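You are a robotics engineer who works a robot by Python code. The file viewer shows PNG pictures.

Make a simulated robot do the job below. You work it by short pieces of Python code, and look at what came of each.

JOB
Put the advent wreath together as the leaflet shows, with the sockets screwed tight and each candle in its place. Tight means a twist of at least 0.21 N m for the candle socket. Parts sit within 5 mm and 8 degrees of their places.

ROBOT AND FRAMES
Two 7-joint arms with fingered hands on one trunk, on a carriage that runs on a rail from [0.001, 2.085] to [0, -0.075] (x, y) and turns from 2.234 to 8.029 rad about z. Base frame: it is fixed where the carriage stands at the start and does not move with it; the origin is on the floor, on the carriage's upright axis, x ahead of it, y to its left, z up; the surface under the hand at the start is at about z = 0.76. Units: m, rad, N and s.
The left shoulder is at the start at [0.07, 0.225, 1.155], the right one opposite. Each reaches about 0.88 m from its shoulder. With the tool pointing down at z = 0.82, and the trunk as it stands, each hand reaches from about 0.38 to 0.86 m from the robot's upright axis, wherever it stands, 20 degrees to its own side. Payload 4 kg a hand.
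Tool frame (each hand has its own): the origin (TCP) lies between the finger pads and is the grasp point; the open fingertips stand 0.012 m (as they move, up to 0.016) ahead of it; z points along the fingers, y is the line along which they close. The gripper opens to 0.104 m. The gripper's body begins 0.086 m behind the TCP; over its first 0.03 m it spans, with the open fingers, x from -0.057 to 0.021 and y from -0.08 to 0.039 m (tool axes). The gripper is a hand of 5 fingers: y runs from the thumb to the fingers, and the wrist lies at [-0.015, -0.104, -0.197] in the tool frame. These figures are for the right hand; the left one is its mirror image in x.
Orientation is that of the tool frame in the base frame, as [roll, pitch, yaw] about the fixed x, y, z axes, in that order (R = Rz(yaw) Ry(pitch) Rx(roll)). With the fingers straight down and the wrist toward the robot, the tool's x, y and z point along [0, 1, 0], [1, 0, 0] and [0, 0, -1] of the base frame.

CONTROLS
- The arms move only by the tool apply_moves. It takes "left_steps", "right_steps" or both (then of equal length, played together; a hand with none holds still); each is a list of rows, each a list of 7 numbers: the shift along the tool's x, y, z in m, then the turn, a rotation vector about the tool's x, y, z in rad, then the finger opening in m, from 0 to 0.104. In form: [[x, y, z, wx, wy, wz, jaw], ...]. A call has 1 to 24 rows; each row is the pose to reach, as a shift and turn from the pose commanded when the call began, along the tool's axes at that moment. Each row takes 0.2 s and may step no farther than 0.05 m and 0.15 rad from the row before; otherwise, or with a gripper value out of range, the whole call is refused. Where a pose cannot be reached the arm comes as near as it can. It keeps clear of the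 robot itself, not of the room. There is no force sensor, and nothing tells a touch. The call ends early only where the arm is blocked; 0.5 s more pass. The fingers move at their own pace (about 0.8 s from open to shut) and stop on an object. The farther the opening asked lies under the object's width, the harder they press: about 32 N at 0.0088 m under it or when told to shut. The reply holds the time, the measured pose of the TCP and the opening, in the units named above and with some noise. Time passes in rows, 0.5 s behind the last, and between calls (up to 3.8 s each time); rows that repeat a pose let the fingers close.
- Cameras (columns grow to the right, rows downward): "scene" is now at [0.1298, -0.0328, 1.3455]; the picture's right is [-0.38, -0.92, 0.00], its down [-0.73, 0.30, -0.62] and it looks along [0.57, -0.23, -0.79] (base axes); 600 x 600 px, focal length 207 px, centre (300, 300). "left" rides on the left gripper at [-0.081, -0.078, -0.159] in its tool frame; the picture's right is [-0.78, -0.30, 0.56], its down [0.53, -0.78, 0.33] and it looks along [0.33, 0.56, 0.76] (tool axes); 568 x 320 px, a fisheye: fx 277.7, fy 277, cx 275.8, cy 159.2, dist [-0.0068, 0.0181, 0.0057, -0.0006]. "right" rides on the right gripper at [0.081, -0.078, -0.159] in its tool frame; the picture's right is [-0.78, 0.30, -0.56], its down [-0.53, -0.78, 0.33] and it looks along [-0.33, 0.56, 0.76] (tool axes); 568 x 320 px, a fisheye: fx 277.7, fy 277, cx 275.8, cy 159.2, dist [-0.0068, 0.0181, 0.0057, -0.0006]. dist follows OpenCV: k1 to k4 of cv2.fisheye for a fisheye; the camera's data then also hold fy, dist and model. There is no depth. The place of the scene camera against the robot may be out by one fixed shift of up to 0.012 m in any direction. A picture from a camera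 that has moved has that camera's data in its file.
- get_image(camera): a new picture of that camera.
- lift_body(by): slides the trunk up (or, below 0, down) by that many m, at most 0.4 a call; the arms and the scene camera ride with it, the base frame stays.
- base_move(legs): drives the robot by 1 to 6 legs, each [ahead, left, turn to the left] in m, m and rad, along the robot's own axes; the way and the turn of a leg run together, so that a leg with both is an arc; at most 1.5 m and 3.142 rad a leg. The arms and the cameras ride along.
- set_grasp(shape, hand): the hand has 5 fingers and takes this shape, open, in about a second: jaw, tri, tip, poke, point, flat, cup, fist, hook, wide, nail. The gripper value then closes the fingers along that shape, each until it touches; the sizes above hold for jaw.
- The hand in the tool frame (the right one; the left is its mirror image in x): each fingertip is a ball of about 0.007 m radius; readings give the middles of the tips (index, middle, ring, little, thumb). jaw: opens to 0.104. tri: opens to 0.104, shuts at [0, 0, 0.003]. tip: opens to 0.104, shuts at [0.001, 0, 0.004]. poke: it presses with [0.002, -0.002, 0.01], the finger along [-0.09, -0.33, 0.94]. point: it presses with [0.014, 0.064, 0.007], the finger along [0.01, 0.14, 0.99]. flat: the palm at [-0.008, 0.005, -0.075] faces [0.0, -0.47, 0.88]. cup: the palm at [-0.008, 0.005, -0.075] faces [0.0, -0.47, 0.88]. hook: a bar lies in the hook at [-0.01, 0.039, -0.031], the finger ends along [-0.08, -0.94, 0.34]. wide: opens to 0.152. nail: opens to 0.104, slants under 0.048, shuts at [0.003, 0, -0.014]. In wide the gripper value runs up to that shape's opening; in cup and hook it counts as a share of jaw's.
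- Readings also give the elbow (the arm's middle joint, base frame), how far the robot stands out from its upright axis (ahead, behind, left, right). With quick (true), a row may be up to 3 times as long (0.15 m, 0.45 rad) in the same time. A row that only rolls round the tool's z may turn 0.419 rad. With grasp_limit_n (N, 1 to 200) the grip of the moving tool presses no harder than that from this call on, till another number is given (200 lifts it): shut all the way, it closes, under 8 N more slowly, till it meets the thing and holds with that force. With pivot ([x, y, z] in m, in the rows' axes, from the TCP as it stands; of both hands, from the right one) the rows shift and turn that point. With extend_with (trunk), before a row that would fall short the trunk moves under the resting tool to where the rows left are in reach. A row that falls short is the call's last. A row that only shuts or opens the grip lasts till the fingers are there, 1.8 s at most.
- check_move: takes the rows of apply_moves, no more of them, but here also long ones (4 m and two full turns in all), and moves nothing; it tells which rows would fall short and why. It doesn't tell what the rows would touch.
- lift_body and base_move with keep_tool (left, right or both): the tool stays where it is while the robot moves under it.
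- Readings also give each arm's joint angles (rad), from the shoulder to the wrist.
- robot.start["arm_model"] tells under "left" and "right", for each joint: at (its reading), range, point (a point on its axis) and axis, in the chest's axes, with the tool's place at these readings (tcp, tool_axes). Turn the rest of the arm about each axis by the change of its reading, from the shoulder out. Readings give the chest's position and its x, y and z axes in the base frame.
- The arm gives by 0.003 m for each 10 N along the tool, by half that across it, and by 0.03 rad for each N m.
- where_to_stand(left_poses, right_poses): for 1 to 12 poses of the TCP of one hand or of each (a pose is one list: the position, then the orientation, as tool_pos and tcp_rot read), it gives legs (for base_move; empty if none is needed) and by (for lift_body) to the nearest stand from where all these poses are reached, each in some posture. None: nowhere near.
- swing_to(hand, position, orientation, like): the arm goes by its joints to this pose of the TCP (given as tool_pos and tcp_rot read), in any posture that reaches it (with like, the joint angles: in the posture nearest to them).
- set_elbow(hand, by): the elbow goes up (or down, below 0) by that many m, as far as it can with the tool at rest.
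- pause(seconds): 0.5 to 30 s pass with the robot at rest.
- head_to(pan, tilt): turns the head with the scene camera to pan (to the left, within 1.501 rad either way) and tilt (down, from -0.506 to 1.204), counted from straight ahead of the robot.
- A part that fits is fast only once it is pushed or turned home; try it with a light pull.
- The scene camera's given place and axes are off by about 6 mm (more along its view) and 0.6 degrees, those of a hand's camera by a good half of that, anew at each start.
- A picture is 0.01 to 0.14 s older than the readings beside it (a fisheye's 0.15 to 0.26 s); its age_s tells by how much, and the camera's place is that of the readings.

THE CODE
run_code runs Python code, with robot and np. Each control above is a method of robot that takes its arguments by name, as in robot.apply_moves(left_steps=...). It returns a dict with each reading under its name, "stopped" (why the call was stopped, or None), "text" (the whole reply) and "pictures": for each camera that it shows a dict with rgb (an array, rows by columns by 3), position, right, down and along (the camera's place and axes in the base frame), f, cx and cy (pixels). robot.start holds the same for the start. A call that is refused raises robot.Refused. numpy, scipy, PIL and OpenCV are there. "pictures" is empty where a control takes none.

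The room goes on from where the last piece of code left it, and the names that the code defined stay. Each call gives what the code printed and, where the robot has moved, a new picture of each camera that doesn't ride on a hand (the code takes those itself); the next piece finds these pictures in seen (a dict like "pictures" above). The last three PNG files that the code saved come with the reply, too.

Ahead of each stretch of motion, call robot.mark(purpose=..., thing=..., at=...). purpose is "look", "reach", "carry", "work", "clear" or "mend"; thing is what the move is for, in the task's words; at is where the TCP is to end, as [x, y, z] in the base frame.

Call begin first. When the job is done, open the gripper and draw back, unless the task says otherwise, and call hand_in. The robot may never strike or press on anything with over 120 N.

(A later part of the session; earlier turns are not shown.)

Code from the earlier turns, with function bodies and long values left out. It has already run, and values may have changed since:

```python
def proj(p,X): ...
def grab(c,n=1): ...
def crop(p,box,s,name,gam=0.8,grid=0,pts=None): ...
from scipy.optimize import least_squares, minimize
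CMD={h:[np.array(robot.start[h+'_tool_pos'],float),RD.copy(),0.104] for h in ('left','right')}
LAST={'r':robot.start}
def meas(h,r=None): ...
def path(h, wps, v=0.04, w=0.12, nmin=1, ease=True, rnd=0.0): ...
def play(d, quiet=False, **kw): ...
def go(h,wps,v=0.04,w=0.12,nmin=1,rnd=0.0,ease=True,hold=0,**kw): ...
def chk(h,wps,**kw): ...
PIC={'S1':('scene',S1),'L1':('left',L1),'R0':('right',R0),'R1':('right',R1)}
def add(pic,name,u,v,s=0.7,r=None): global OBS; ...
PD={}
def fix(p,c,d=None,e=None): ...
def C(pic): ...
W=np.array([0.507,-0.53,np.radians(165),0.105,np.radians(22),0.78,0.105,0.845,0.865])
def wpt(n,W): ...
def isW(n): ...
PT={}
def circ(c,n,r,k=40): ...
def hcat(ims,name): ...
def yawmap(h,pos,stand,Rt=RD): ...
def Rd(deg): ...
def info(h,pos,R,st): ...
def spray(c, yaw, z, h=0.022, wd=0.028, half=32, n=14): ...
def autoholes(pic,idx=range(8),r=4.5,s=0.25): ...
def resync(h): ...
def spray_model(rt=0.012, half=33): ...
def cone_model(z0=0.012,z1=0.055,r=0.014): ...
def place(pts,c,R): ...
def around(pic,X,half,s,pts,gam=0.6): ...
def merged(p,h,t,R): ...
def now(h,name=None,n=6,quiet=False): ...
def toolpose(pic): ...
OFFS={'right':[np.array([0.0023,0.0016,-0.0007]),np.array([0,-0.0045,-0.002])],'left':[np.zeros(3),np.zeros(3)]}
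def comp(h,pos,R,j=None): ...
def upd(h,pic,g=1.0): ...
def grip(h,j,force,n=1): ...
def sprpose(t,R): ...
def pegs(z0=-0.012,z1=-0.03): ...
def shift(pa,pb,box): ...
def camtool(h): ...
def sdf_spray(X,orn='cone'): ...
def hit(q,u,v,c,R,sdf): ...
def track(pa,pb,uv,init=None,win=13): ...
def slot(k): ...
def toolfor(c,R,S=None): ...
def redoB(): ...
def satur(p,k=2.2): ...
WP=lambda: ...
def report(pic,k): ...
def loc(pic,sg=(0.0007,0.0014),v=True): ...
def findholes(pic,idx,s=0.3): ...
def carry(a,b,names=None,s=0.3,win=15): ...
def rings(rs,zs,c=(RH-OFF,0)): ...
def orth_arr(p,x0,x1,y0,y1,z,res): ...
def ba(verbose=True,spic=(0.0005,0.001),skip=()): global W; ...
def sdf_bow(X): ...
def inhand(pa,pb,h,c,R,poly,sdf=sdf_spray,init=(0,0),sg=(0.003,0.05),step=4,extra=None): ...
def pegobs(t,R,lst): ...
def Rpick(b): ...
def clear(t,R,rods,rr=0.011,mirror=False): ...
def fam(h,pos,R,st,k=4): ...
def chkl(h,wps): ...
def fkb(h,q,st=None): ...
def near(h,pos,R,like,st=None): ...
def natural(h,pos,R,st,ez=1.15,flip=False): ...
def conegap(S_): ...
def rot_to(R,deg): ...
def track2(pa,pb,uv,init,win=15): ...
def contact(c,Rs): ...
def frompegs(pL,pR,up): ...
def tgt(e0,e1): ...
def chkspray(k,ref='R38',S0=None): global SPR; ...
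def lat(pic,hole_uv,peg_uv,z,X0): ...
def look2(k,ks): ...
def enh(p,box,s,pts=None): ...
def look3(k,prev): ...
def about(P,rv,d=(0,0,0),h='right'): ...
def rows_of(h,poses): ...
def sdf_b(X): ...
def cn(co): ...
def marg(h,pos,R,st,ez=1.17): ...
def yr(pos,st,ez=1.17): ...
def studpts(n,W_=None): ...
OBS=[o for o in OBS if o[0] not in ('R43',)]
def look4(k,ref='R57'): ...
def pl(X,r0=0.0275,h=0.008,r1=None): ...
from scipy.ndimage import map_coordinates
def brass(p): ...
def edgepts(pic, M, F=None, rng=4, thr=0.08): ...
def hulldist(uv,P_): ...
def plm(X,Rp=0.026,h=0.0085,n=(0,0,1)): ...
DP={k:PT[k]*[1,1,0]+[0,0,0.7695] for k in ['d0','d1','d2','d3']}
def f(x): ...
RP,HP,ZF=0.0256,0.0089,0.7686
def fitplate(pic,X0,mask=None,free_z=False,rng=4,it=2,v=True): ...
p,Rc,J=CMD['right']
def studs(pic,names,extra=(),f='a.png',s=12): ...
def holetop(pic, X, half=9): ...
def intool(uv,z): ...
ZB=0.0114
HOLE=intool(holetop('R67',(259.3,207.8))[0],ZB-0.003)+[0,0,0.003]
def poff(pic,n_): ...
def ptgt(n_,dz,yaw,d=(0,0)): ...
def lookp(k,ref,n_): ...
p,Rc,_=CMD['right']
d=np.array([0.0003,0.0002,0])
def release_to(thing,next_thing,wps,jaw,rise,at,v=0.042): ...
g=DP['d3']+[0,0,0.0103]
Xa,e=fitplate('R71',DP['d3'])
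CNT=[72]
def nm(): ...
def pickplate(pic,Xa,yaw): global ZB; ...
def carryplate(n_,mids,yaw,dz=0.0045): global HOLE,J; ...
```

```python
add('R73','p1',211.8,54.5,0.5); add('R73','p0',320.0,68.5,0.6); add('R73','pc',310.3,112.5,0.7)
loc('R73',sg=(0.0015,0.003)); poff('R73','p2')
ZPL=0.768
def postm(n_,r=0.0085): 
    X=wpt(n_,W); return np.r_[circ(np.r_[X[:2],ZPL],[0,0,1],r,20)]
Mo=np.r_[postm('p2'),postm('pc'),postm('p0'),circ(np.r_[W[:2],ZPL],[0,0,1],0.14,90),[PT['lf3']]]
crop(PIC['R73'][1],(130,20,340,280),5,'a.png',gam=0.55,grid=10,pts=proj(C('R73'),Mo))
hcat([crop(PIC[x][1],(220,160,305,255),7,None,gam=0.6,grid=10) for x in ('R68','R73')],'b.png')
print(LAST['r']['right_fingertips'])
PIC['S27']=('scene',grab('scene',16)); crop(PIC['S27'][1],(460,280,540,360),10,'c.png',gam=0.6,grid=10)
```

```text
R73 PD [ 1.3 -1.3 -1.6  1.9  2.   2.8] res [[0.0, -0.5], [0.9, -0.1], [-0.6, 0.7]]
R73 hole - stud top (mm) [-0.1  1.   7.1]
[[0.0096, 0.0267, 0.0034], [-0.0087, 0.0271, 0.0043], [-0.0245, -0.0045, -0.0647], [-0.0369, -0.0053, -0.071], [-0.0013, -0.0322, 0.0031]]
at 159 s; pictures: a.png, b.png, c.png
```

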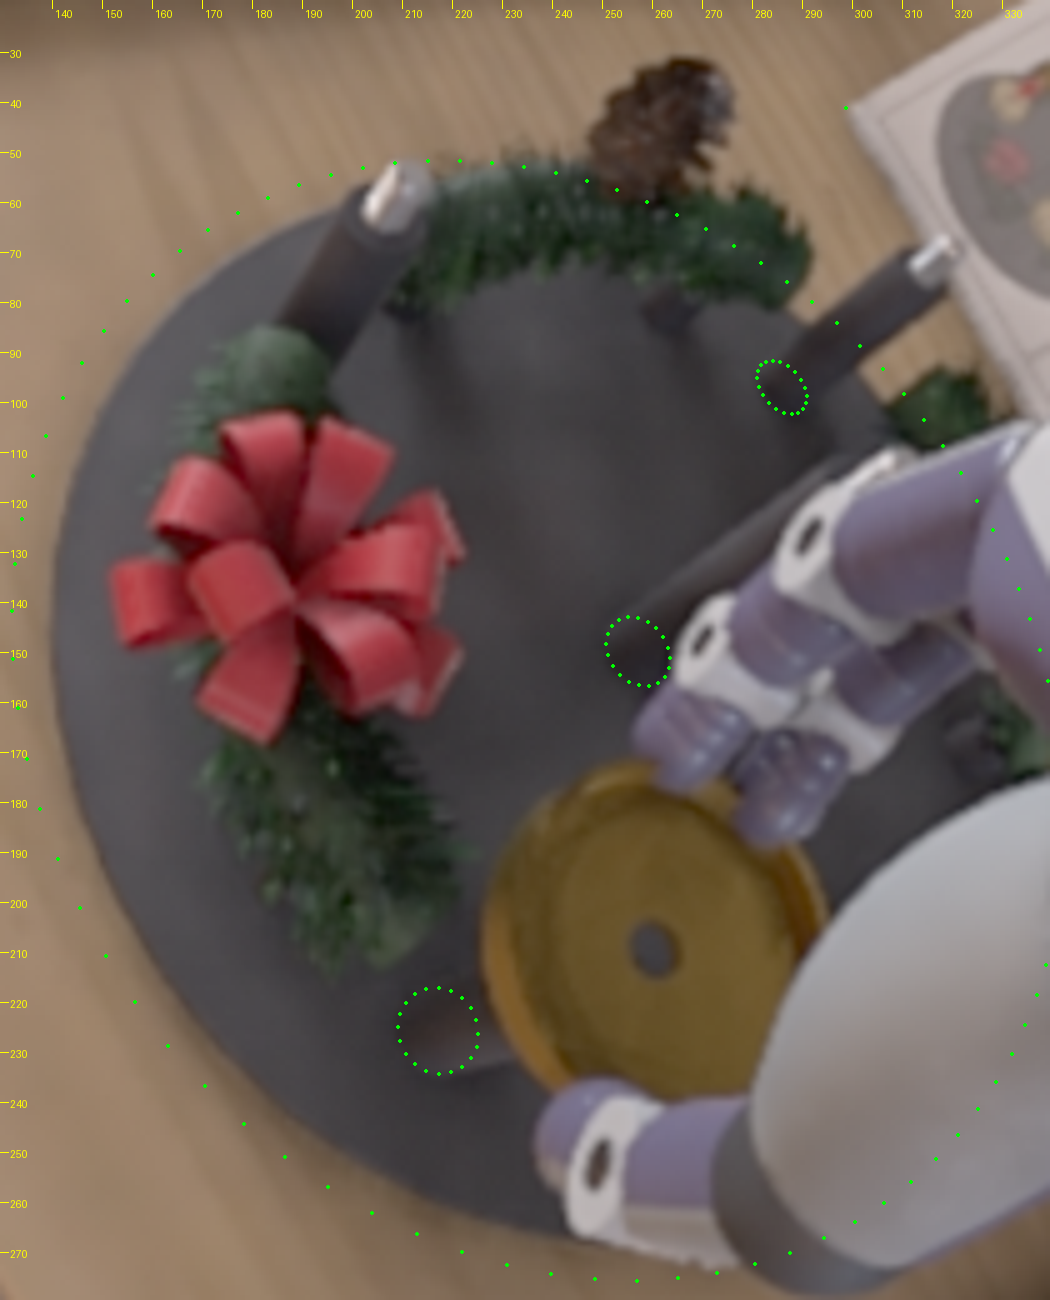

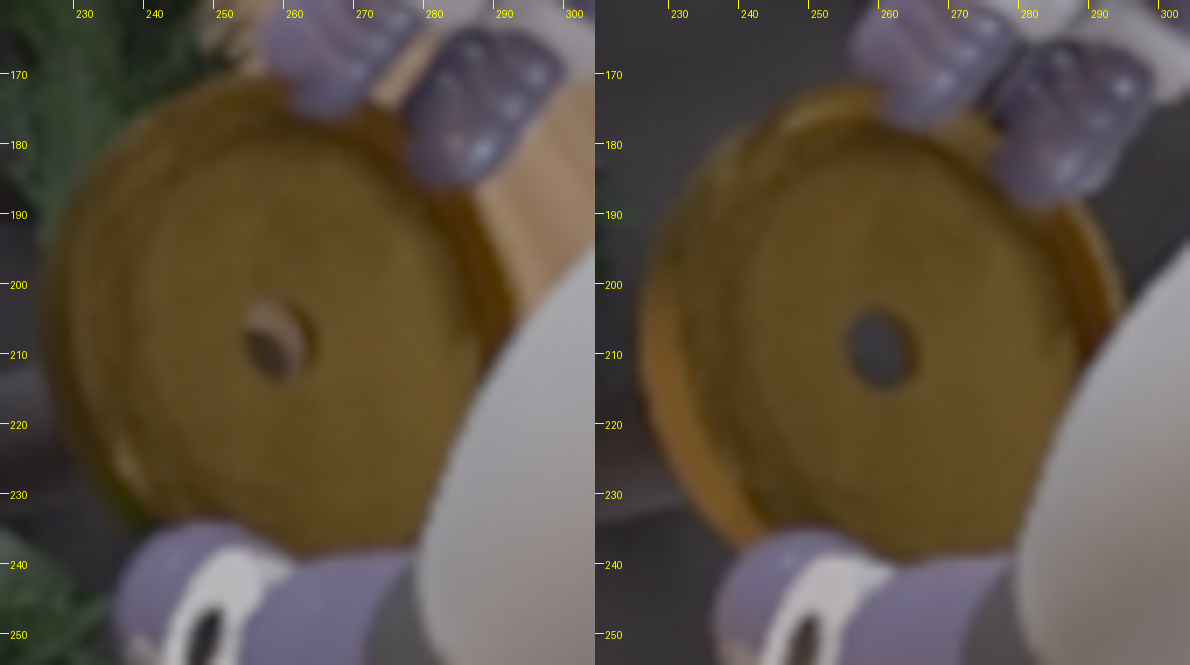

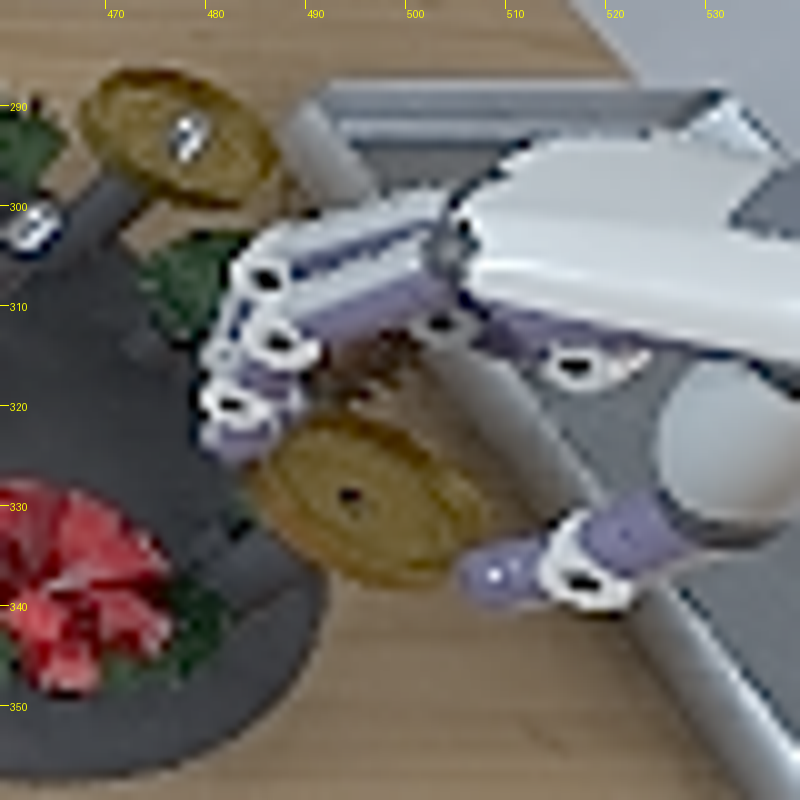

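```python
DISC=[0.132,0.768,0.763]
def discm(D=None,w=None,n=120):
    D=DISC if D is None else D; w=W if w is None else w
    return np.r_[circ(np.r_[w[:2],D[1]],[0,0,1],D[0],n),circ(np.r_[w[:2],D[2]],[0,0,1],D[0],n)]
def discedge(pic,rng=5):
    q=C(pic); a=np.asarray(q['rgb'],float); G=a.mean(2); wood=(a[...,0]-a[...,2])/(a[...,0]+5)
    top=circ(np.r_[W[:2],DISC[1]],[0,0,1],DISC[0],120); bot=top-[0,0,DISC[1]-DISC[2]]; out=[]
    for i in range(120):
        rad=top[i]-np.r_[W[:2],DISC[1]]; near_=(q['position']-top[i])[:2]@rad[:2]>0
        Xs=bot if near_ else top
        if (Xs[i]-q['position'])@q['along']<0.03: continue
        x=proj(q,Xs[i]); d=proj(q,Xs[(i+1)%120])-proj(q,Xs[i-1]); d/=np.linalg.norm(d); nr=np.array([d[1],-d[0]])
        if nr@(proj(q,Xs[i]+rad*0.05)-x)<0: nr=-nr
        ts=np.arange(-rng-2,rng+2.01,0.25); P_=x+ts[:,None]*nr
        if P_.min()<1 or P_[:,0].max()>G.shape[1]-2 or P_[:,1].max()>G.shape[0]-2: continue
        v=map_coordinates(G,[P_[:,1],P_[:,0]],order=1); wv=map_coordinates(wood,[P_[:,1],P_[:,0]],order=1); gr=map_coordinates(a[...,1]-a[...,0],[P_[:,1],P_[:,0]],order=1)
        if not(0.3<wv[-8:].mean()<0.68 and abs(wv[:8].mean())<0.13 and gr[:8].mean()<3 and v[-8:].mean()>v[:8].mean()+12 and v[:8].mean()<75): continue
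        g=v[4:]-v[:-4]; j=g.argmax()
        if 6<j<len(g)-7: out.append((i,near_,*P_[j+2]))
    return np.array(out).reshape(-1,4)
def discres(q,E,D=None,w=None):
    D=DISC if D is None else D; w=W if w is None else w
    top=circ(np.r_[w[:2],D[1]],[0,0,1],D[0],120); res=[]
    i=E[:,0].astype(int); dz=np.where(E[:,1]>0,D[2]-D[1],0)[:,None]*[0,0,1]
    x=proj(q,top[i]+dz); d=proj(q,top[(i+1)%120]+dz)-proj(q,top[i-1]+dz); d/=np.linalg.norm(d,axis=1)[:,None]
    e=E[:,2:]-x; return e[:,0]*d[:,1]-e[:,1]*d[:,0]
pics=[k for k in ['R12','R13','R14','R15','R21','R22','R24','R38','R39','R57','R58','R67','R68','R70'] if k in PD]
for it in range(2):
    DE={k:discedge(k) for k in pics}; print({k:(len(e),int(e[:,1].sum())) for k,e in DE.items()})
    s=least_squares(lambda x:np.concatenate([discres(C(k),e,x) for k,e in DE.items() if len(e)]+[[(x[2]-0.763)/0.002]]),DISC,x_scale=0.001,loss='soft_l1',f_scale=0.5); DISC=list(s.x); print(DISC,np.std(s.fun))
print({k:(discres(C(k),e).mean().round(2),discres(C(k),e).std().round(2)) for k,e in DE.items() if len(e)})
E=discedge('R73'); print(len(E),discres(C('R73'),E).round(1))
```

```text
{'R12': (42, 19), 'R13': (45, 21), 'R14': (43, 18), 'R15': (42, 18), 'R21': (0, 0), 'R22': (0, 0), 'R24': (0, 0), 'R38': (53, 36), 'R39': (50, 35), 'R57': (24, 0), 'R58': (20, 0), 'R67': (14, 0), 'R68': (14, 0), 'R70': (9, 0)}
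[np.float64(0.13263923355778984), np.float64(0.7657441972520304), np.float64(0.7628108126859012)] 0.8530523518492232
{'R12': (47, 24), 'R13': (46, 23), 'R14': (44, 19), 'R15': (48, 24), 'R21': (0, 0), 'R22': (0, 0), 'R24': (0, 0), 'R38': (54, 36), 'R39': (51, 36), 'R57': (24, 0), 'R58': (21, 0), 'R67': (14, 0), 'R68': (12, 0), 'R70': (9, 0)}
[np.float64(0.13269233155930518), np.float64(0.765552377149236), np.float64(0.7628511762482376)] 0.8159289757319493
{'R12': (np.float64(0.13), np.float64(0.8)), 'R13': (np.float64(-0.19), np.float64(0.6)), 'R14': (np.float64(-0.44), np.float64(0.7)), 'R15': (np.float64(-0.22), np.float64(0.67)), 'R38': (np.float64(0.19), np.float64(0.88)), 'R39': (np.float64(0.28), np.float64(0.94)), 'R57': (np.float64(-0.16), np.float64(0.51)), 'R58': (np.float64(0.03), np.float64(0.78)), 'R67': (np.float64(0.19), np.float64(0.57)), 'R68': (np.float64(-0.87), np.float64(0.92)), 'R70': (np.float64(-0.77), np.float64(0.66))}
51 [ 1.2  1.   0.8  0.7  0.8  1.   1.   1.3  0.5  1.   1.3  1.   1.2  0.7  1.   0.8  0.7  1.   0.5  0.8  1.   0.7  0.5  0.2  0.3  0.2  0.7  0.  -0.5 -1.  -1.3
 -0.3  3.3  2.2 -2.2  0.5  0.7  1.   1.3  1.2  1.5  1.2  1.5  1.2  1.3  1.2  1.   0.5  1.   0.3  1. ]
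at 159 s; pictures: none, as the robot has not moved
```

```python
p,Rc,_=CMD['right']; d=np.array([0.0001,-0.0009,-0.0052])
play({'right':[(p+d*0.6,Rc,J),(p+d,Rc,J),(p+d,Rc,J)]})
def lookp(k,ref,n_,sg=(0.0012,0.0025)):
    now('right',k,n=10); PD[k]=PD.get(ref,np.zeros(6)).copy(); carry(ref,k,win=17); loc(k,sg=sg); poff(k,n_)
    hcat([crop(PIC[x][1],(240,188,280,228),14,None,gam=0.6,grid=5,pts=proj(C(x),np.r_[circ(wpt(n_,W),[0,0,1],0.004,12),[wpt(n_,W)]])) for x in (ref,k)],'a.png')
lookp('R74','R73','p2'); CNT[0]=75
```

```text
right t 159.8 pos [ 0.418  -0.5689  0.85  ] err mm [-0.2  3.9  1.9] rot err [-0.003  0.    -0.003] gap 0.043 q [1.655, 2.327, -1.909, 1.742, 2.04, -0.913, -1.061] stopped None
right R74 tool [ 0.418  -0.5692  0.8502] err mm [-0.2  3.7  2.1] rot [-0.0029 -0.     -0.0026]
R74 PD [ 0.9 -0.1 -1.6  0.7  2.4  0.6] res [[-0.2, -0.0], [0.7, -0.0]]
R74 hole - stud top (mm) [-0.8 -1.3  0.2]
at 160 s; pictures: scene, a.png
```

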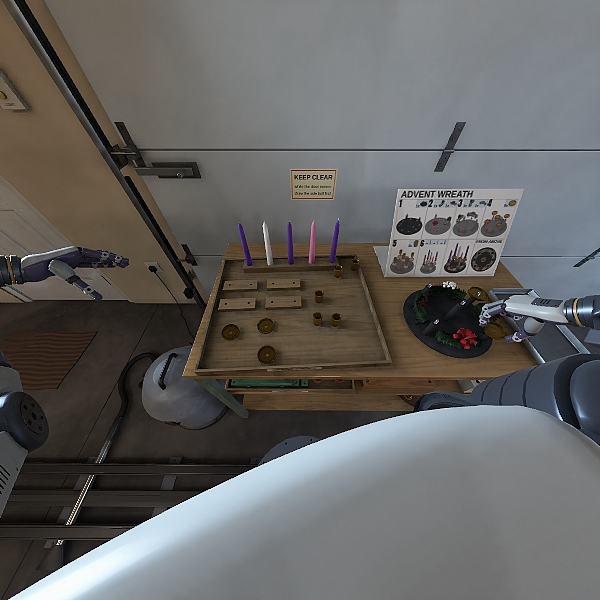

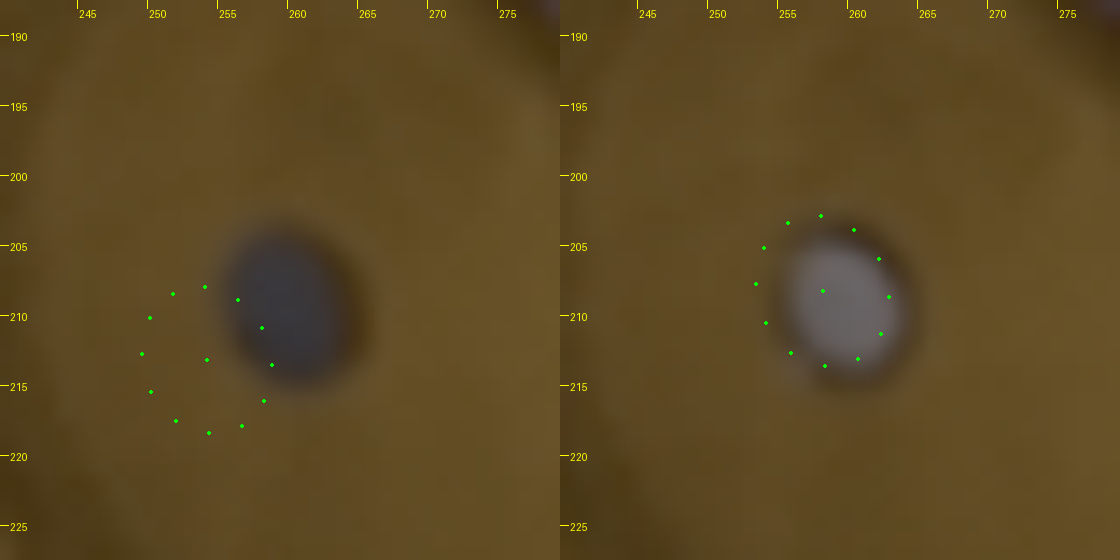

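```python
def lagz(h='right'): return meas(h)[0][2]-CMD[h][0][2]
def seatplate(ref,n_,total,d=(0,0)):
    p,Rc,_=CMD['right']; l0=lagz(); d=np.array([d[0],d[1],0.])
    play({'right':[(p+d+[0,0,-0.002],Rc,J),(p+d+[0,0,-0.0055],Rc,J)]},quiet=True)
    k=nm(); now('right',k,n=4,quiet=True); l1=lagz(); uv,ax,nn=holetop(k,holetop(ref,(260,209))[0]); b=shift(PIC[ref][1],PIC[k][1],(228,178,252,232))
    print('lag',round((l1-l0)*1000,1),'plate shift',b)
    if l1-l0>0.0028 or b is None or np.abs(b[:2]).max()>1.5: lookp(k,ref,n_); print('BLOCKED?'); return False
    play({'right':[(p+d+[0,0,-0.0095],Rc,J),(p+d+[0,0,-total],Rc,J),(p+d+[0,0,-total],Rc,J)]})
    lookp(nm(),ref,n_); return True
seatplate('R74','p2',0.013)
```

```text
lag 2.5 plate shift [ 0.34 -0.38  0.82]
right t 161.2 pos [ 0.4191 -0.5682  0.8394] err mm [0.9 4.6 4.3] rot err [-0.004 -0.003 -0.003] gap 0.043 q [1.672, 2.32, -1.946, 1.728, 2.039, -0.894, -1.079] stopped None
right R76 tool [ 0.4188 -0.5683  0.8398] err mm [0.6 4.5 4.6] rot [-0.0041 -0.0019 -0.0023]
R76 PD [ 0.7  0.9 -2.8  0.9  4.8 -0.4] res [[-0.3, 0.1], [0.7, -0.2]]
R76 hole - stud top (mm) [-0.7 -1.5 -9.6]
at 161 s; pictures: scene, a.png
```

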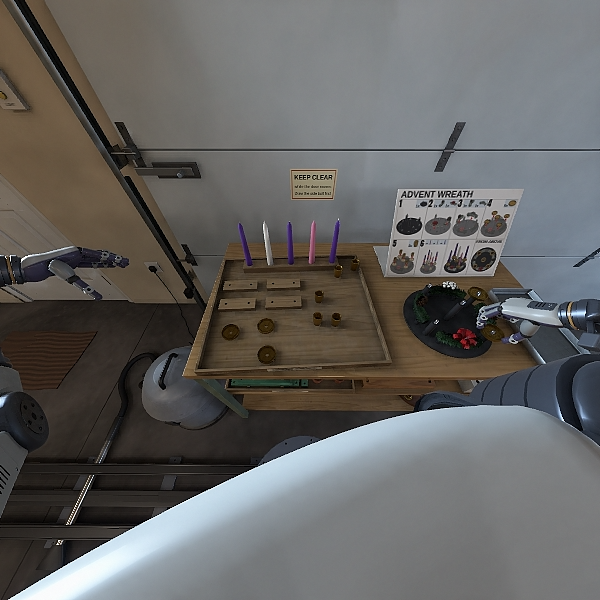

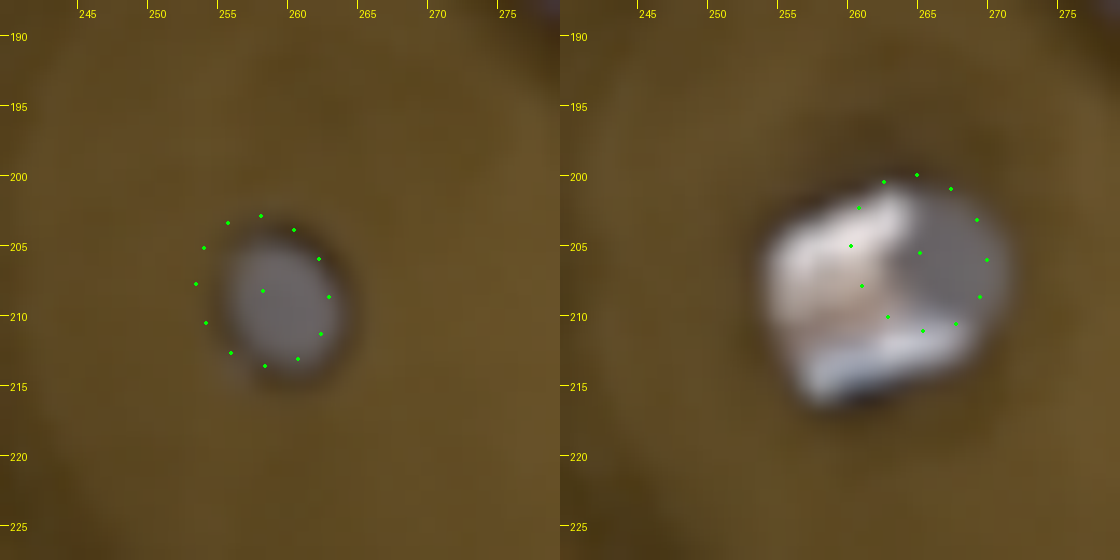

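```python
OFFS['right'][0]=np.array([0.0015,0.0033,0.002]); OFFS['right'][1]=np.array([-0.005,0.001,-0.005])
g=DP['d2']+[0,0,0.0103]
ok_=release_to('drip plate','drip plate',[([0.41,-0.38,0.915],Rd(55),0.068),([0.385,-0.02,0.87],Rd(85),0.068),comp('right',g+[0,0,0.06],Rd(92),0.068),comp('right',g+[0,0,0.028],Rd(92),0.068)],0.066,0.06,g)
def hoverplate(X0):
    k=nm(); now('right',k,n=8); Xa,e=fitplate(k,X0); fitplate(k,X0,free_z=True); PIC['Sx']=('scene',grab('scene',16))
    hcat([crop(PIC[k][1],(140,0,400,320),2,None,gam=0.65,grid=20,pts=e),crop(PIC['Sx'][1],(200,240,520,380),4,None,gam=0.7)],'a.png'); return k,Xa
k,Xa=hoverplate(DP['d2'])
```

```text
every row is in reach
right fingertips at the last pose, as now bent (base frame): [[0.367, 0.089, 0.802], [0.385, 0.091, 0.802], [0.402, 0.049, 0.87], [0.414, 0.049, 0.876], [0.379, 0.013, 0.803]]
right t 166.6 pos [0.3779 0.0528 0.805 ] err mm [2.6 2.7 0.1] rot err [ 0.003  0.    -0.004] gap 0.0676 q [1.278, 0.756, -1.785, 2.147, 0.942, -0.724, 0.344] stopped None
right R77 tool [0.3773 0.0538 0.8051] err mm [1.9 3.7 0.2] rot [ 0.0006 -0.0004 -0.004 ]
R77 plate [0.3765 0.0544 0.7686] n 44 med 0.61
R77 plate [0.375  0.0515 0.7738] n 45 med 0.28
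at 167 s; pictures: scene, a.png
```

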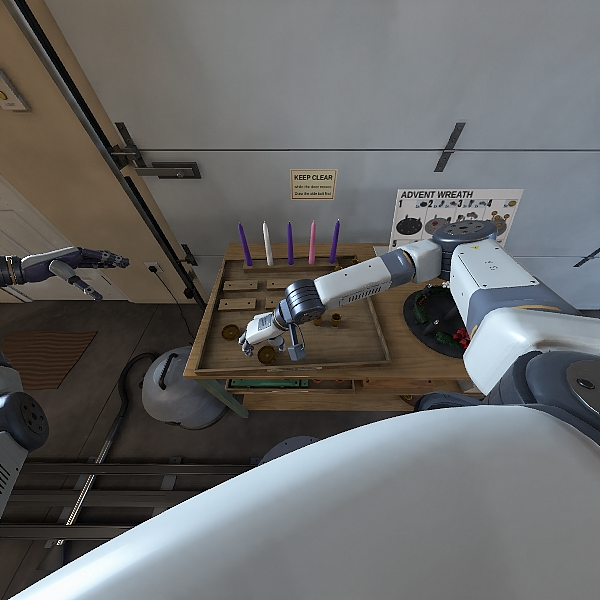

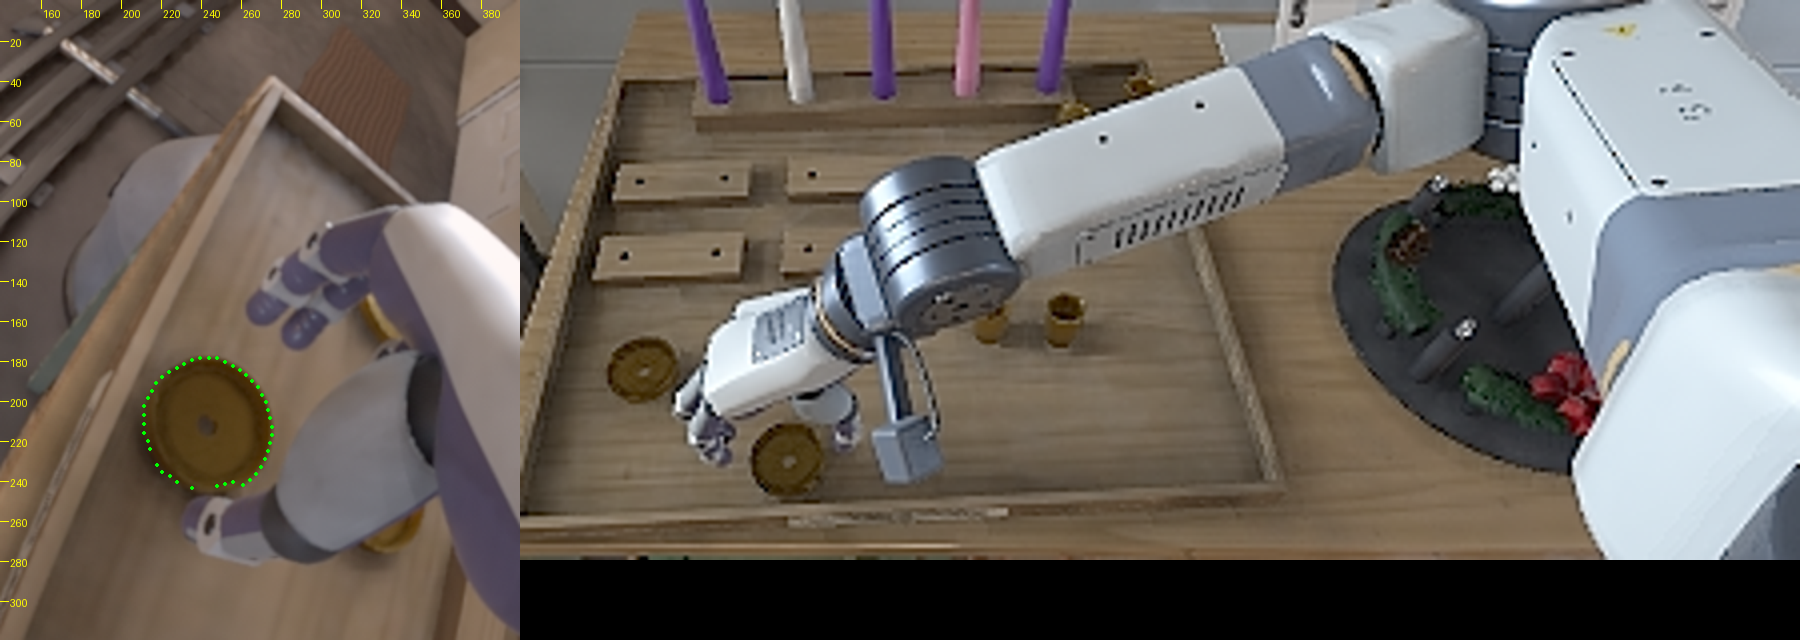

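```python
def shut(force,below,h='right'):
    for i in range(3):
        r=grip(h,0.0,force)
        if r[h+'_finger_gap']<below: break
    return r
def pickplate(pic,Xa,yaw):
    global ZB
    upd('right',pic); g=Xa+[0,0,0.0095]; Rg_=Rd(yaw); g=g+Rg_@[0,0.001,0]
    go('right',[comp('right',g+[0,0,0.014],Rg_,0.066),comp('right',g,Rg_,0.062)],v=0.012,hold=1)
    k=nm(); now('right',k,n=6); Xb,e=fitplate(k,Xa); Xc,e=fitplate(k,Xa,free_z=True)
    t,R=toolpose(k); a,b=R.T@(Xb-t),R.T@(Xc-t); print('plate in tool',a,b)
    if np.abs(a[:2]).max()>0.004 or not 0.008<a[2]<0.0135: print('CHECK'); around(k,Xb,70,6,plm(Xb,RP,HP)[::2]).save('a.png'); return False
    ZB=0.0112
    shut(14,0.0485); return True
if pickplate(k,Xa,92): k=carryplate('p0',[([0.42,-0.08,0.885],80),([0.55,-0.36,0.905],45)],30,dz=0.004)
```

```text
offs [1.9 3.7 0.2] [ 0.0006 -0.0004 -0.004 ]
right t 167.7 pos [0.3767 0.0544 0.7793] err mm [2.2 2.8 1.5] rot err [-0.001 -0.003 -0.001] gap 0.0615 q [1.223, 0.733, -1.798, 2.098, 0.89, -0.698, 0.342] stopped None
right R78 tool [0.3764 0.0555 0.7792] err mm [1.9 3.9 1.3] rot [-0.0009 -0.0039 -0.0019]
R78 plate [0.3754 0.053  0.7686] n 38 med 0.47
R78 plate [0.3742 0.0512 0.7726] n 39 med 0.34
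plate in tool [ 0.0012 -0.0024  0.0106] [ 0.0025 -0.0042  0.0065]
right t 168.4 pos [0.3765 0.0544 0.7795] err mm [2.  2.8 1.7] rot err [ 0.    -0.003 -0.001] gap 0.0519 q [1.225, 0.733, -1.798, 2.098, 0.894, -0.7, 0.34] stopped None
[[0.0093, 0.0322, 0.0036], [-0.0086, 0.0309, 0.0038], [-0.025, -0.0068, -0.0559], [-0.0364, -0.0089, -0.0611], [-0.0001, -0.0351, 0.0028]]
right t 169.1 pos [0.3762 0.0546 0.7794] err mm [1.7 3.  1.6] rot err [ 0.001 -0.001 -0.001] gap 0.0459 q [1.223, 0.733, -1.798, 2.098, 0.894, -0.698, 0.34] stopped None
[[0.0086, 0.0289, 0.0046], [-0.0091, 0.0285, 0.0045], [-0.0254, -0.0069, -0.0576], [-0.0356, -0.0087, -0.0625], [0.0009, -0.0326, 0.0029]]
every row is in reach
right fingertips at the last pose, as now bent (base frame): [[0.613, -0.442, 0.852], [0.622, -0.457, 0.852], [0.599, -0.489, 0.913], [0.604, -0.499, 0.919], [0.565, -0.48, 0.853]]
right t 173.9 pos [ 0.5932 -0.4644  0.8565] err mm [0.9 2.3 3.6] rot err [-0.005 -0.    -0.002] gap 0.0445 q [1.51, 1.82, -1.838, 1.672, 1.847, -0.646, -0.476] stopped None
right R79 tool [ 0.5929 -0.4641  0.8564] err mm [0.6 2.5 3.5] rot [-0.0063  0.0002 -0.0022]
hole [260.6133 208.5517] [11.1 11.8] 36
[-0.0008 -0.0014  0.0112]
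R79 hole - stud top (mm) [ 0.4 -0.5  4.3]
{'p1': [52.6, 275.6]}
at 174 s; pictures: scene, a.png, b.png
```

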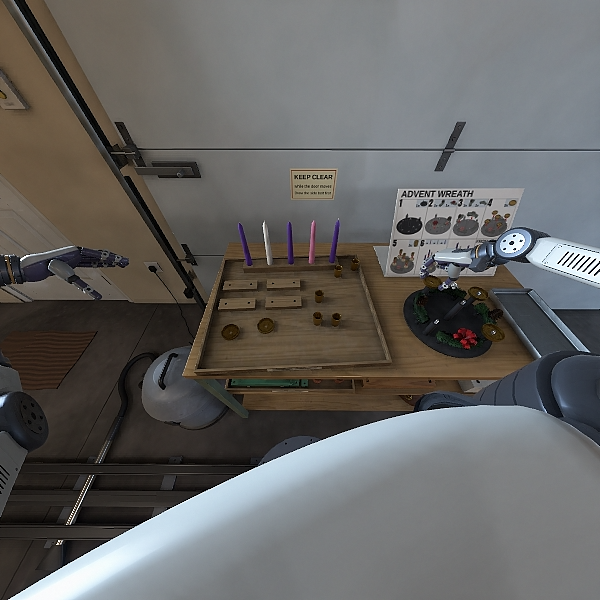

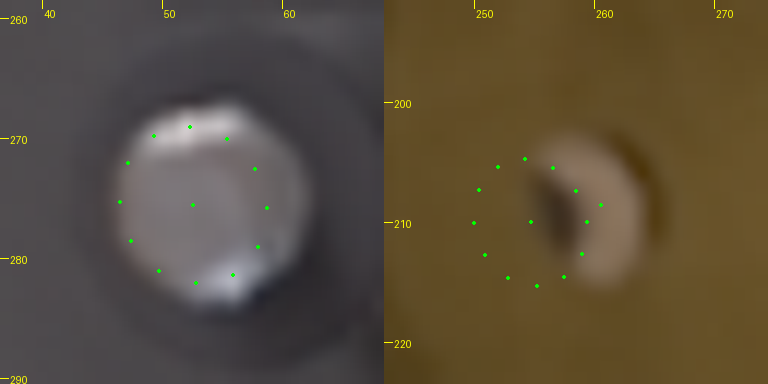

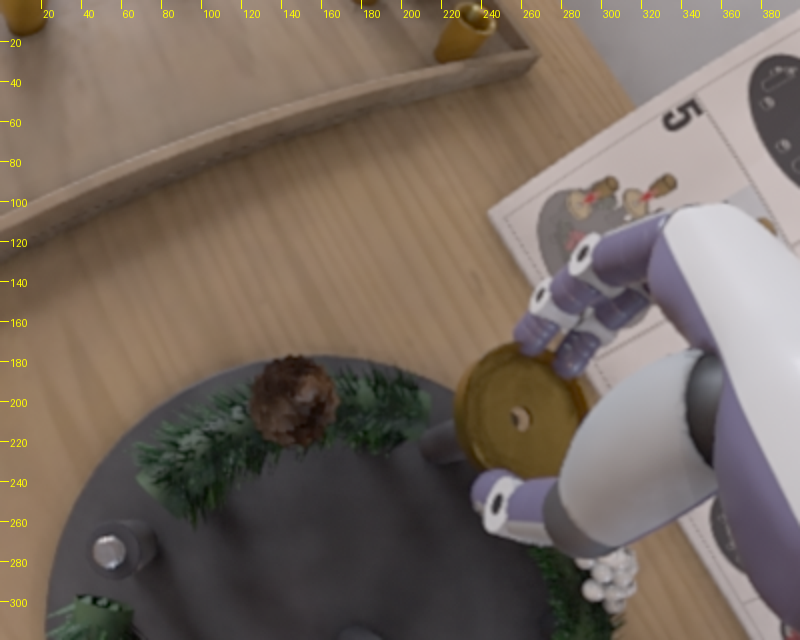

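```python
def seatplate(ref,n_,off):
    # off: hole - stud top in mm
    p,Rc,_=CMD['right']; l0=lagz(); d=np.array([-off[0],-off[1],0.])/1000; h0=off[2]/1000
    play({'right':[(p+d+[0,0,-max(h0-0.002,0.001)],Rc,J),(p+d+[0,0,-h0-0.0008],Rc,J),(p+d+[0,0,-h0-0.004],Rc,J)]},quiet=True)
    k=nm(); now('right',k,n=4,quiet=True); l1=lagz(); b=shift(PIC[ref][1],PIC[k][1],(240,178,275,198))
    a=PIC[k][1]['rgb'][205:212,257:263].mean((0,1))
    print('lag',round((l1-l0)*1000,1),'plate shift',b,a)
    if l1-l0>0.0025 or b is None or np.abs(b[:2]).max()>1.5: lookp(k,ref,n_); print('BLOCKED?'); return False
    play({'right':[(p+d+[0,0,-h0-0.009],Rc,J),(p+d+[0,0,-h0-0.013],Rc,J),(p+d+[0,0,-h0-0.013],Rc,J)]})
    lookp(nm(),ref,n_); return True
add('R79','p1',52.4,275.9,0.5); add('R79','p0',254.2,210.2,0.8); loc('R79')
seatplate('R79','p0',poff('R79','p0'))
```

```text
R79 PD [ 0.2 -0.2  0.   0.1  0.2  0.1] res [[-0.0, -0.1], [0.3, 0.1]]
R79 hole - stud top (mm) [ 0.6 -0.5  4.4]
lag 0.6 plate shift [0.02 0.05 0.99] [66.4286 61.3631 61.244 ]
right t 175.5 pos [ 0.5916 -0.4628  0.84  ] err mm [-0.   3.4  4.5] rot err [-0.005 -0.    -0.002] gap 0.0444 q [1.496, 1.805, -1.878, 1.66, 1.868, -0.592, -0.499] stopped None
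right R81 tool [ 0.5922 -0.4623  0.8394] err mm [0.5 3.9 3.9] rot [-0.0062 -0.0003 -0.0029]
R81 PD [-0.1  0.8 -0.6 -0.5 -0.3 -0.4] res [[-0.0, 0.0]]
R81 hole - stud top (mm) [ -1.2   0.6 -12.6]
at 176 s; pictures: scene, a.png
```

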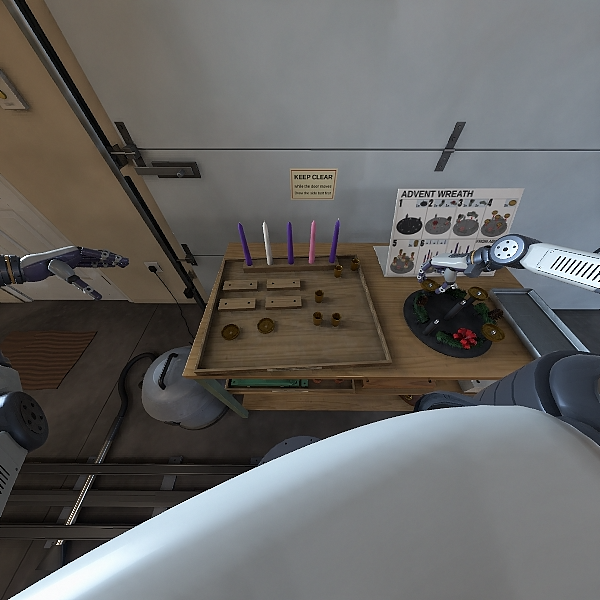

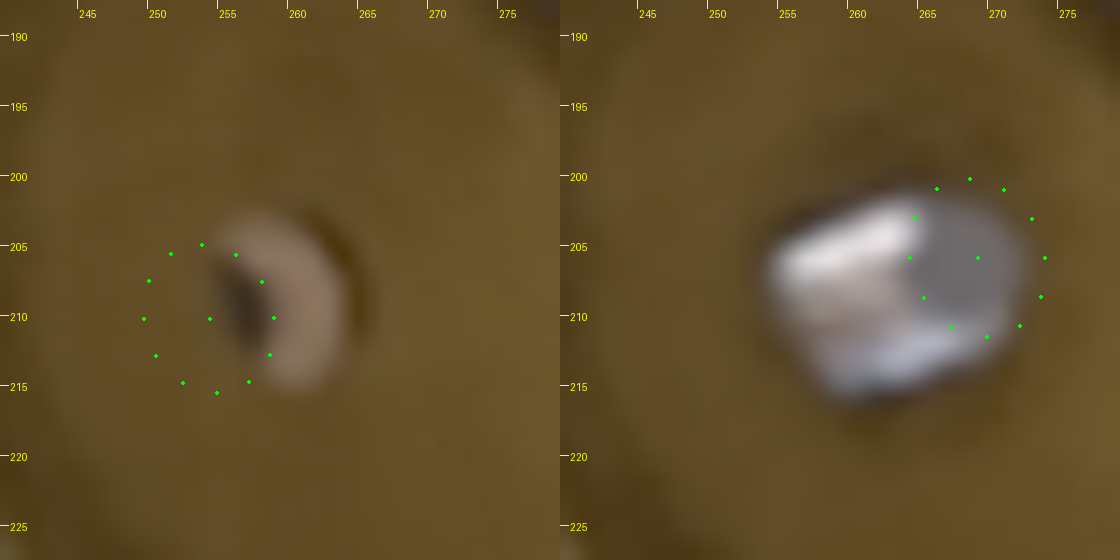

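```python
OFFS['right'][0]=np.array([0.0018,0.0033,0.001]); OFFS['right'][1]=np.array([-0.002,0.0,-0.004])
g=DP['d1']+[0,0,0.0103]
ok_=release_to('drip plate','drip plate',[([0.55,-0.30,0.91],Rd(45),0.068),([0.485,0.0,0.87],Rd(68),0.068),comp('right',g+[0,0,0.06],Rd(72),0.068),comp('right',g+[0,0,0.028],Rd(72),0.068)],0.066,0.06,g)
k,Xa=hoverplate(DP['d1'])
```

```text
every row is in reach
right fingertips at the last pose, as now bent (base frame): [[0.476, 0.105, 0.803], [0.494, 0.099, 0.803], [0.495, 0.053, 0.871], [0.506, 0.048, 0.875], [0.461, 0.027, 0.804]]
right t 180.5 pos [0.4736 0.0672 0.8064] err mm [2.6 4.1 0.5] rot err [-0.007 -0.004 -0.003] gap 0.0671 q [1.325, 0.728, -1.763, 1.962, 0.895, -0.752, 0.604] stopped None
right R82 tool [0.4734 0.0672 0.8062] err mm [2.4 4.1 0.3] rot [-0.0059 -0.0043 -0.0035]
R82 plate [0.4719 0.0666 0.7686] n 45 med 0.41
R82 plate [0.4704 0.0655 0.7717] n 44 med 0.18
at 180 s; pictures: scene, a.png
```

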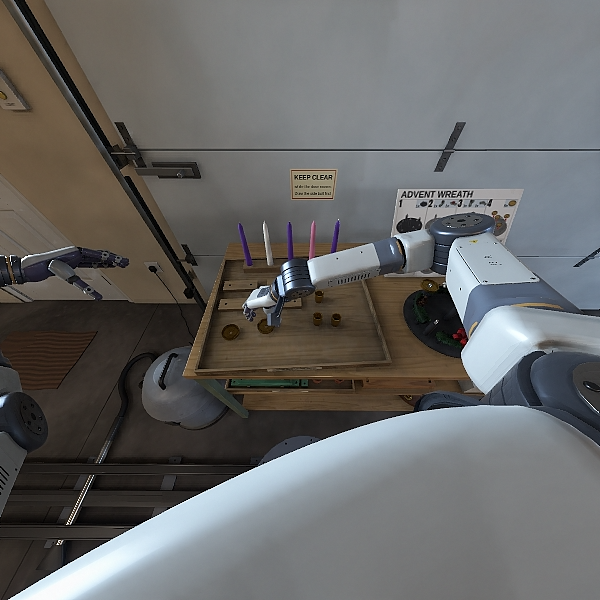

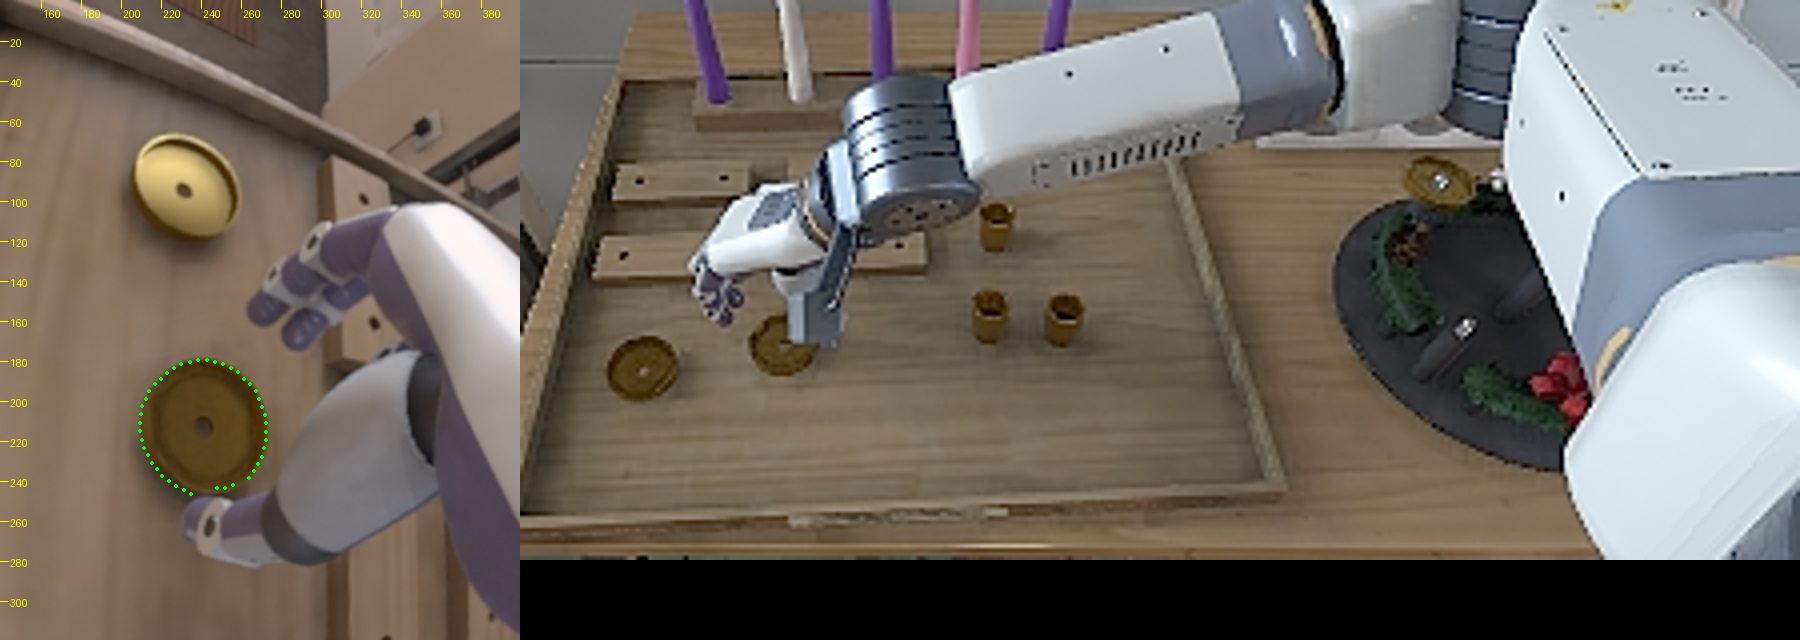

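```python
def shut(force,below,h='right'):
    for i in range(3):
        r=grip(h,0.0,force,n=3 if i==0 else 1)
        if r[h+'_finger_gap']<below: break
    return r
if pickplate(k,Xa,72): k=carryplate('p1',[([0.465,-0.06,0.875],66),([0.455,-0.33,0.895],52)],48,dz=0.004)
```

```text
offs [2.4 4.1 0.3] [-0.0059 -0.0043 -0.0035]
right t 181.4 pos [0.4737 0.0669 0.7802] err mm [3.9 3.4 2.5] rot err [-0.    -0.001 -0.002] gap 0.0609 q [1.262, 0.717, -1.768, 1.918, 0.84, -0.705, 0.606] stopped None
right R83 tool [0.4726 0.0673 0.7798] err mm [2.8 3.8 2. ] rot [-0.0002 -0.0006 -0.0017]
R83 plate [0.4723 0.0671 0.7686] n 40 med 0.54
R83 plate [0.4705 0.066  0.7723] n 38 med 0.35
plate in tool [ 0.0002 -0.0003  0.0112] [ 0.0015 -0.0019  0.0075]
right t 182.5 pos [0.4736 0.0664 0.7802] err mm [3.8 2.9 2.5] rot err [-0.001 -0.001 -0.002] gap 0.0485 q [1.262, 0.719, -1.768, 1.92, 0.841, -0.707, 0.606] stopped None
[[0.0092, 0.0285, 0.0036], [-0.0089, 0.0283, 0.0036], [-0.0241, -0.0064, -0.0548], [-0.0366, -0.008, -0.0607], [0.0002, -0.0351, 0.0028]]
right t 183.2 pos [0.4723 0.066  0.7801] err mm [2.5 2.5 2.4] rot err [-0.002 -0.    -0.002] gap 0.0446 q [1.264, 0.719, -1.768, 1.92, 0.843, -0.707, 0.604] stopped None
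[[0.0097, 0.0288, 0.0037], [-0.0088, 0.0275, 0.0035], [-0.0252, -0.0068, -0.0622], [-0.0363, -0.0073, -0.0671], [0.0003, -0.0318, 0.0033]]
every row is in reach
right fingertips at the last pose, as now bent (base frame): [[0.464, -0.402, 0.852], [0.478, -0.414, 0.852], [0.466, -0.451, 0.918], [0.474, -0.459, 0.923], [0.431, -0.453, 0.853]]
right t 187.4 pos [ 0.4538 -0.4287  0.8549] err mm [1.6 3.3 2. ] rot err [ 0.    -0.004 -0.004] gap 0.0444 q [1.546, 2.157, -1.894, 2.033, 1.92, -0.754, -0.841] stopped None
right R84 tool [ 0.4535 -0.4282  0.8554] err mm [1.3 3.8 2.5] rot [-0.001  -0.0028 -0.0038]
hole [259.89   209.5505] [ 9.1 11.6] 36
[-0.0006 -0.0024  0.0112]
R84 hole - stud top (mm) [0.4 0.4 3.3]
{'p0': [372.5, 209.4], 'pc': [353.4, 290.9]}
at 187 s; pictures: scene, a.png, b.png
```

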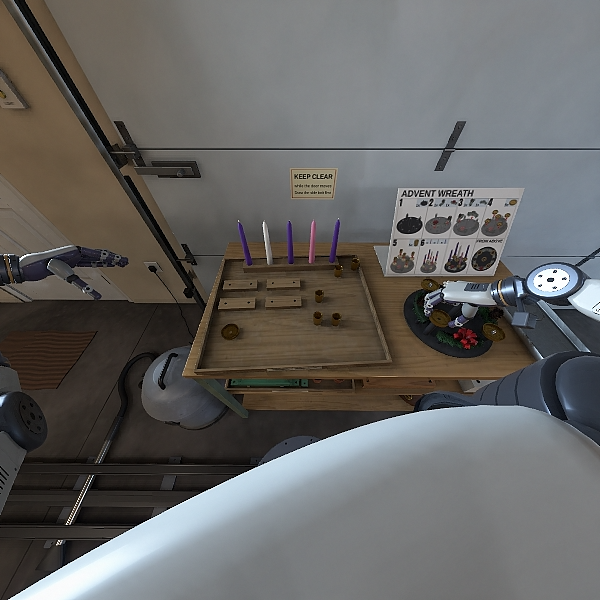

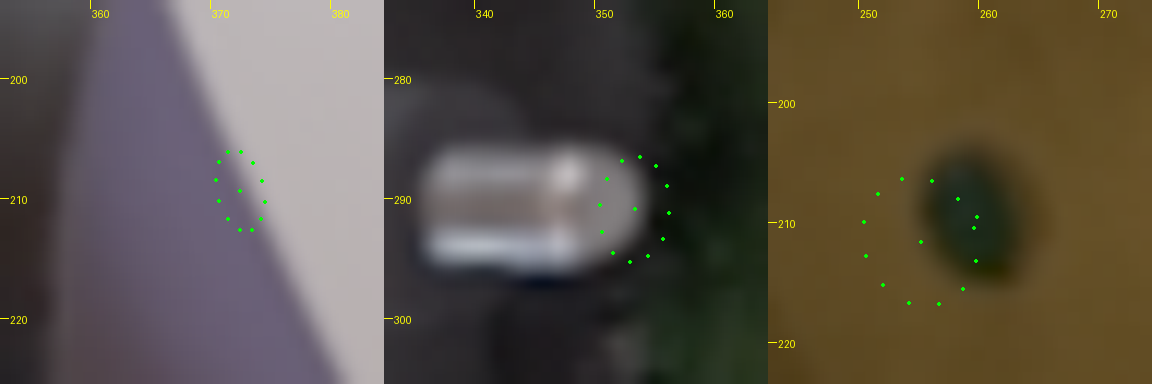

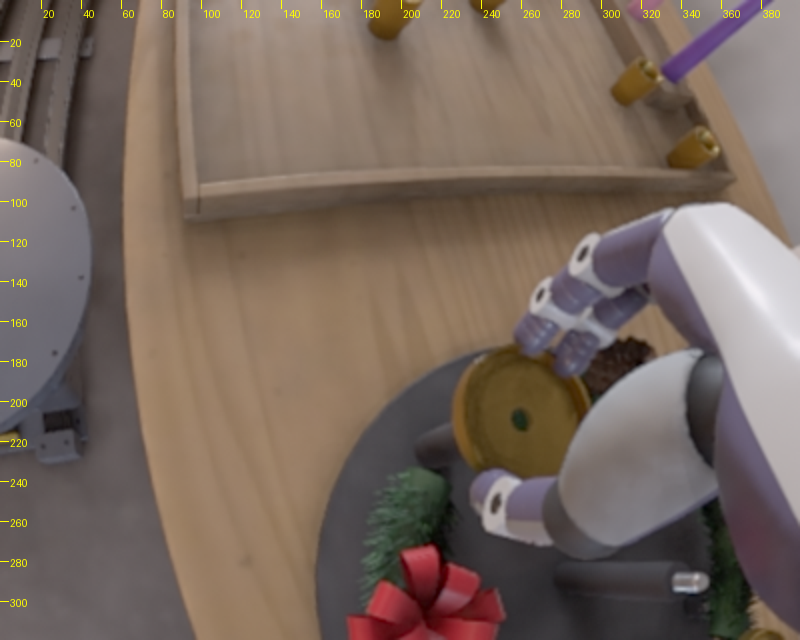

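```python
def loc2(pic,sg=(0.0012,0.0025),sd=2.0,v=True):
    h,p=PIC[pic]; ob=[o for o in OBS if o[0]==pic and (isW(o[1]) or o[1] in PT)]
    X=np.array([wpt(o[1],W) if isW(o[1]) else PT[o[1]] for o in ob]).reshape(-1,3); uv=np.array([o[2:4] for o in ob]).reshape(-1,2); s=np.array([o[4] for o in ob])[:,None]
    E=discedge(pic)
    def f(e):
        q=fix(p,h,e=e); r=[e[:3]/sg[0],e[3:]/sg[1]]
        if len(ob): r.append(((proj(q,X)-uv)/s).ravel())
        if len(E): r.append(discres(q,E)/sd)
        return np.concatenate(r)
    r=least_squares(f,np.zeros(6),x_scale=0.001,loss='soft_l1',f_scale=1.5); PD[pic]=r.x
    if v: print(pic,'PD',(r.x*1000).round(1),'res',(proj(C(pic),X)-uv).round(1).tolist() if len(ob) else '', 'disc',len(E),discres(C(pic),E).round(1)[::3] if len(E) else '')
add('R84','pc',351.2,290.4,0.4); loc2('R84'); HOLE=intool((260.3,209.2),ZB-0.003)+[0,0,0.003]; off=poff('R84','p1')
def postsil(n_,r=0.0078):
    X=wpt(n_,W); return np.r_[circ(np.r_[X[:2],0.767],[0,0,1],r,20),circ(X-[0,0,0.012],[0,0,1],r,20)]
crop(PIC['R84'][1],(190,190,365,310),7,'a.png',gam=0.5,grid=10,pts=proj(C('R84'),np.r_[postsil('p1'),postsil('pc')]))
```

```text
R84 PD [ 1.1 -0.3 -1.6  0.4  0.9  0. ] res [[0.2, 0.2]] disc 24 [-0.1 -0.6 -0.4  1.2  1.1  0.   0.1 -0.3]
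R84 hole - stud top (mm) [0.8 0.2 5.3]
at 187 s; pictures: a.png
```

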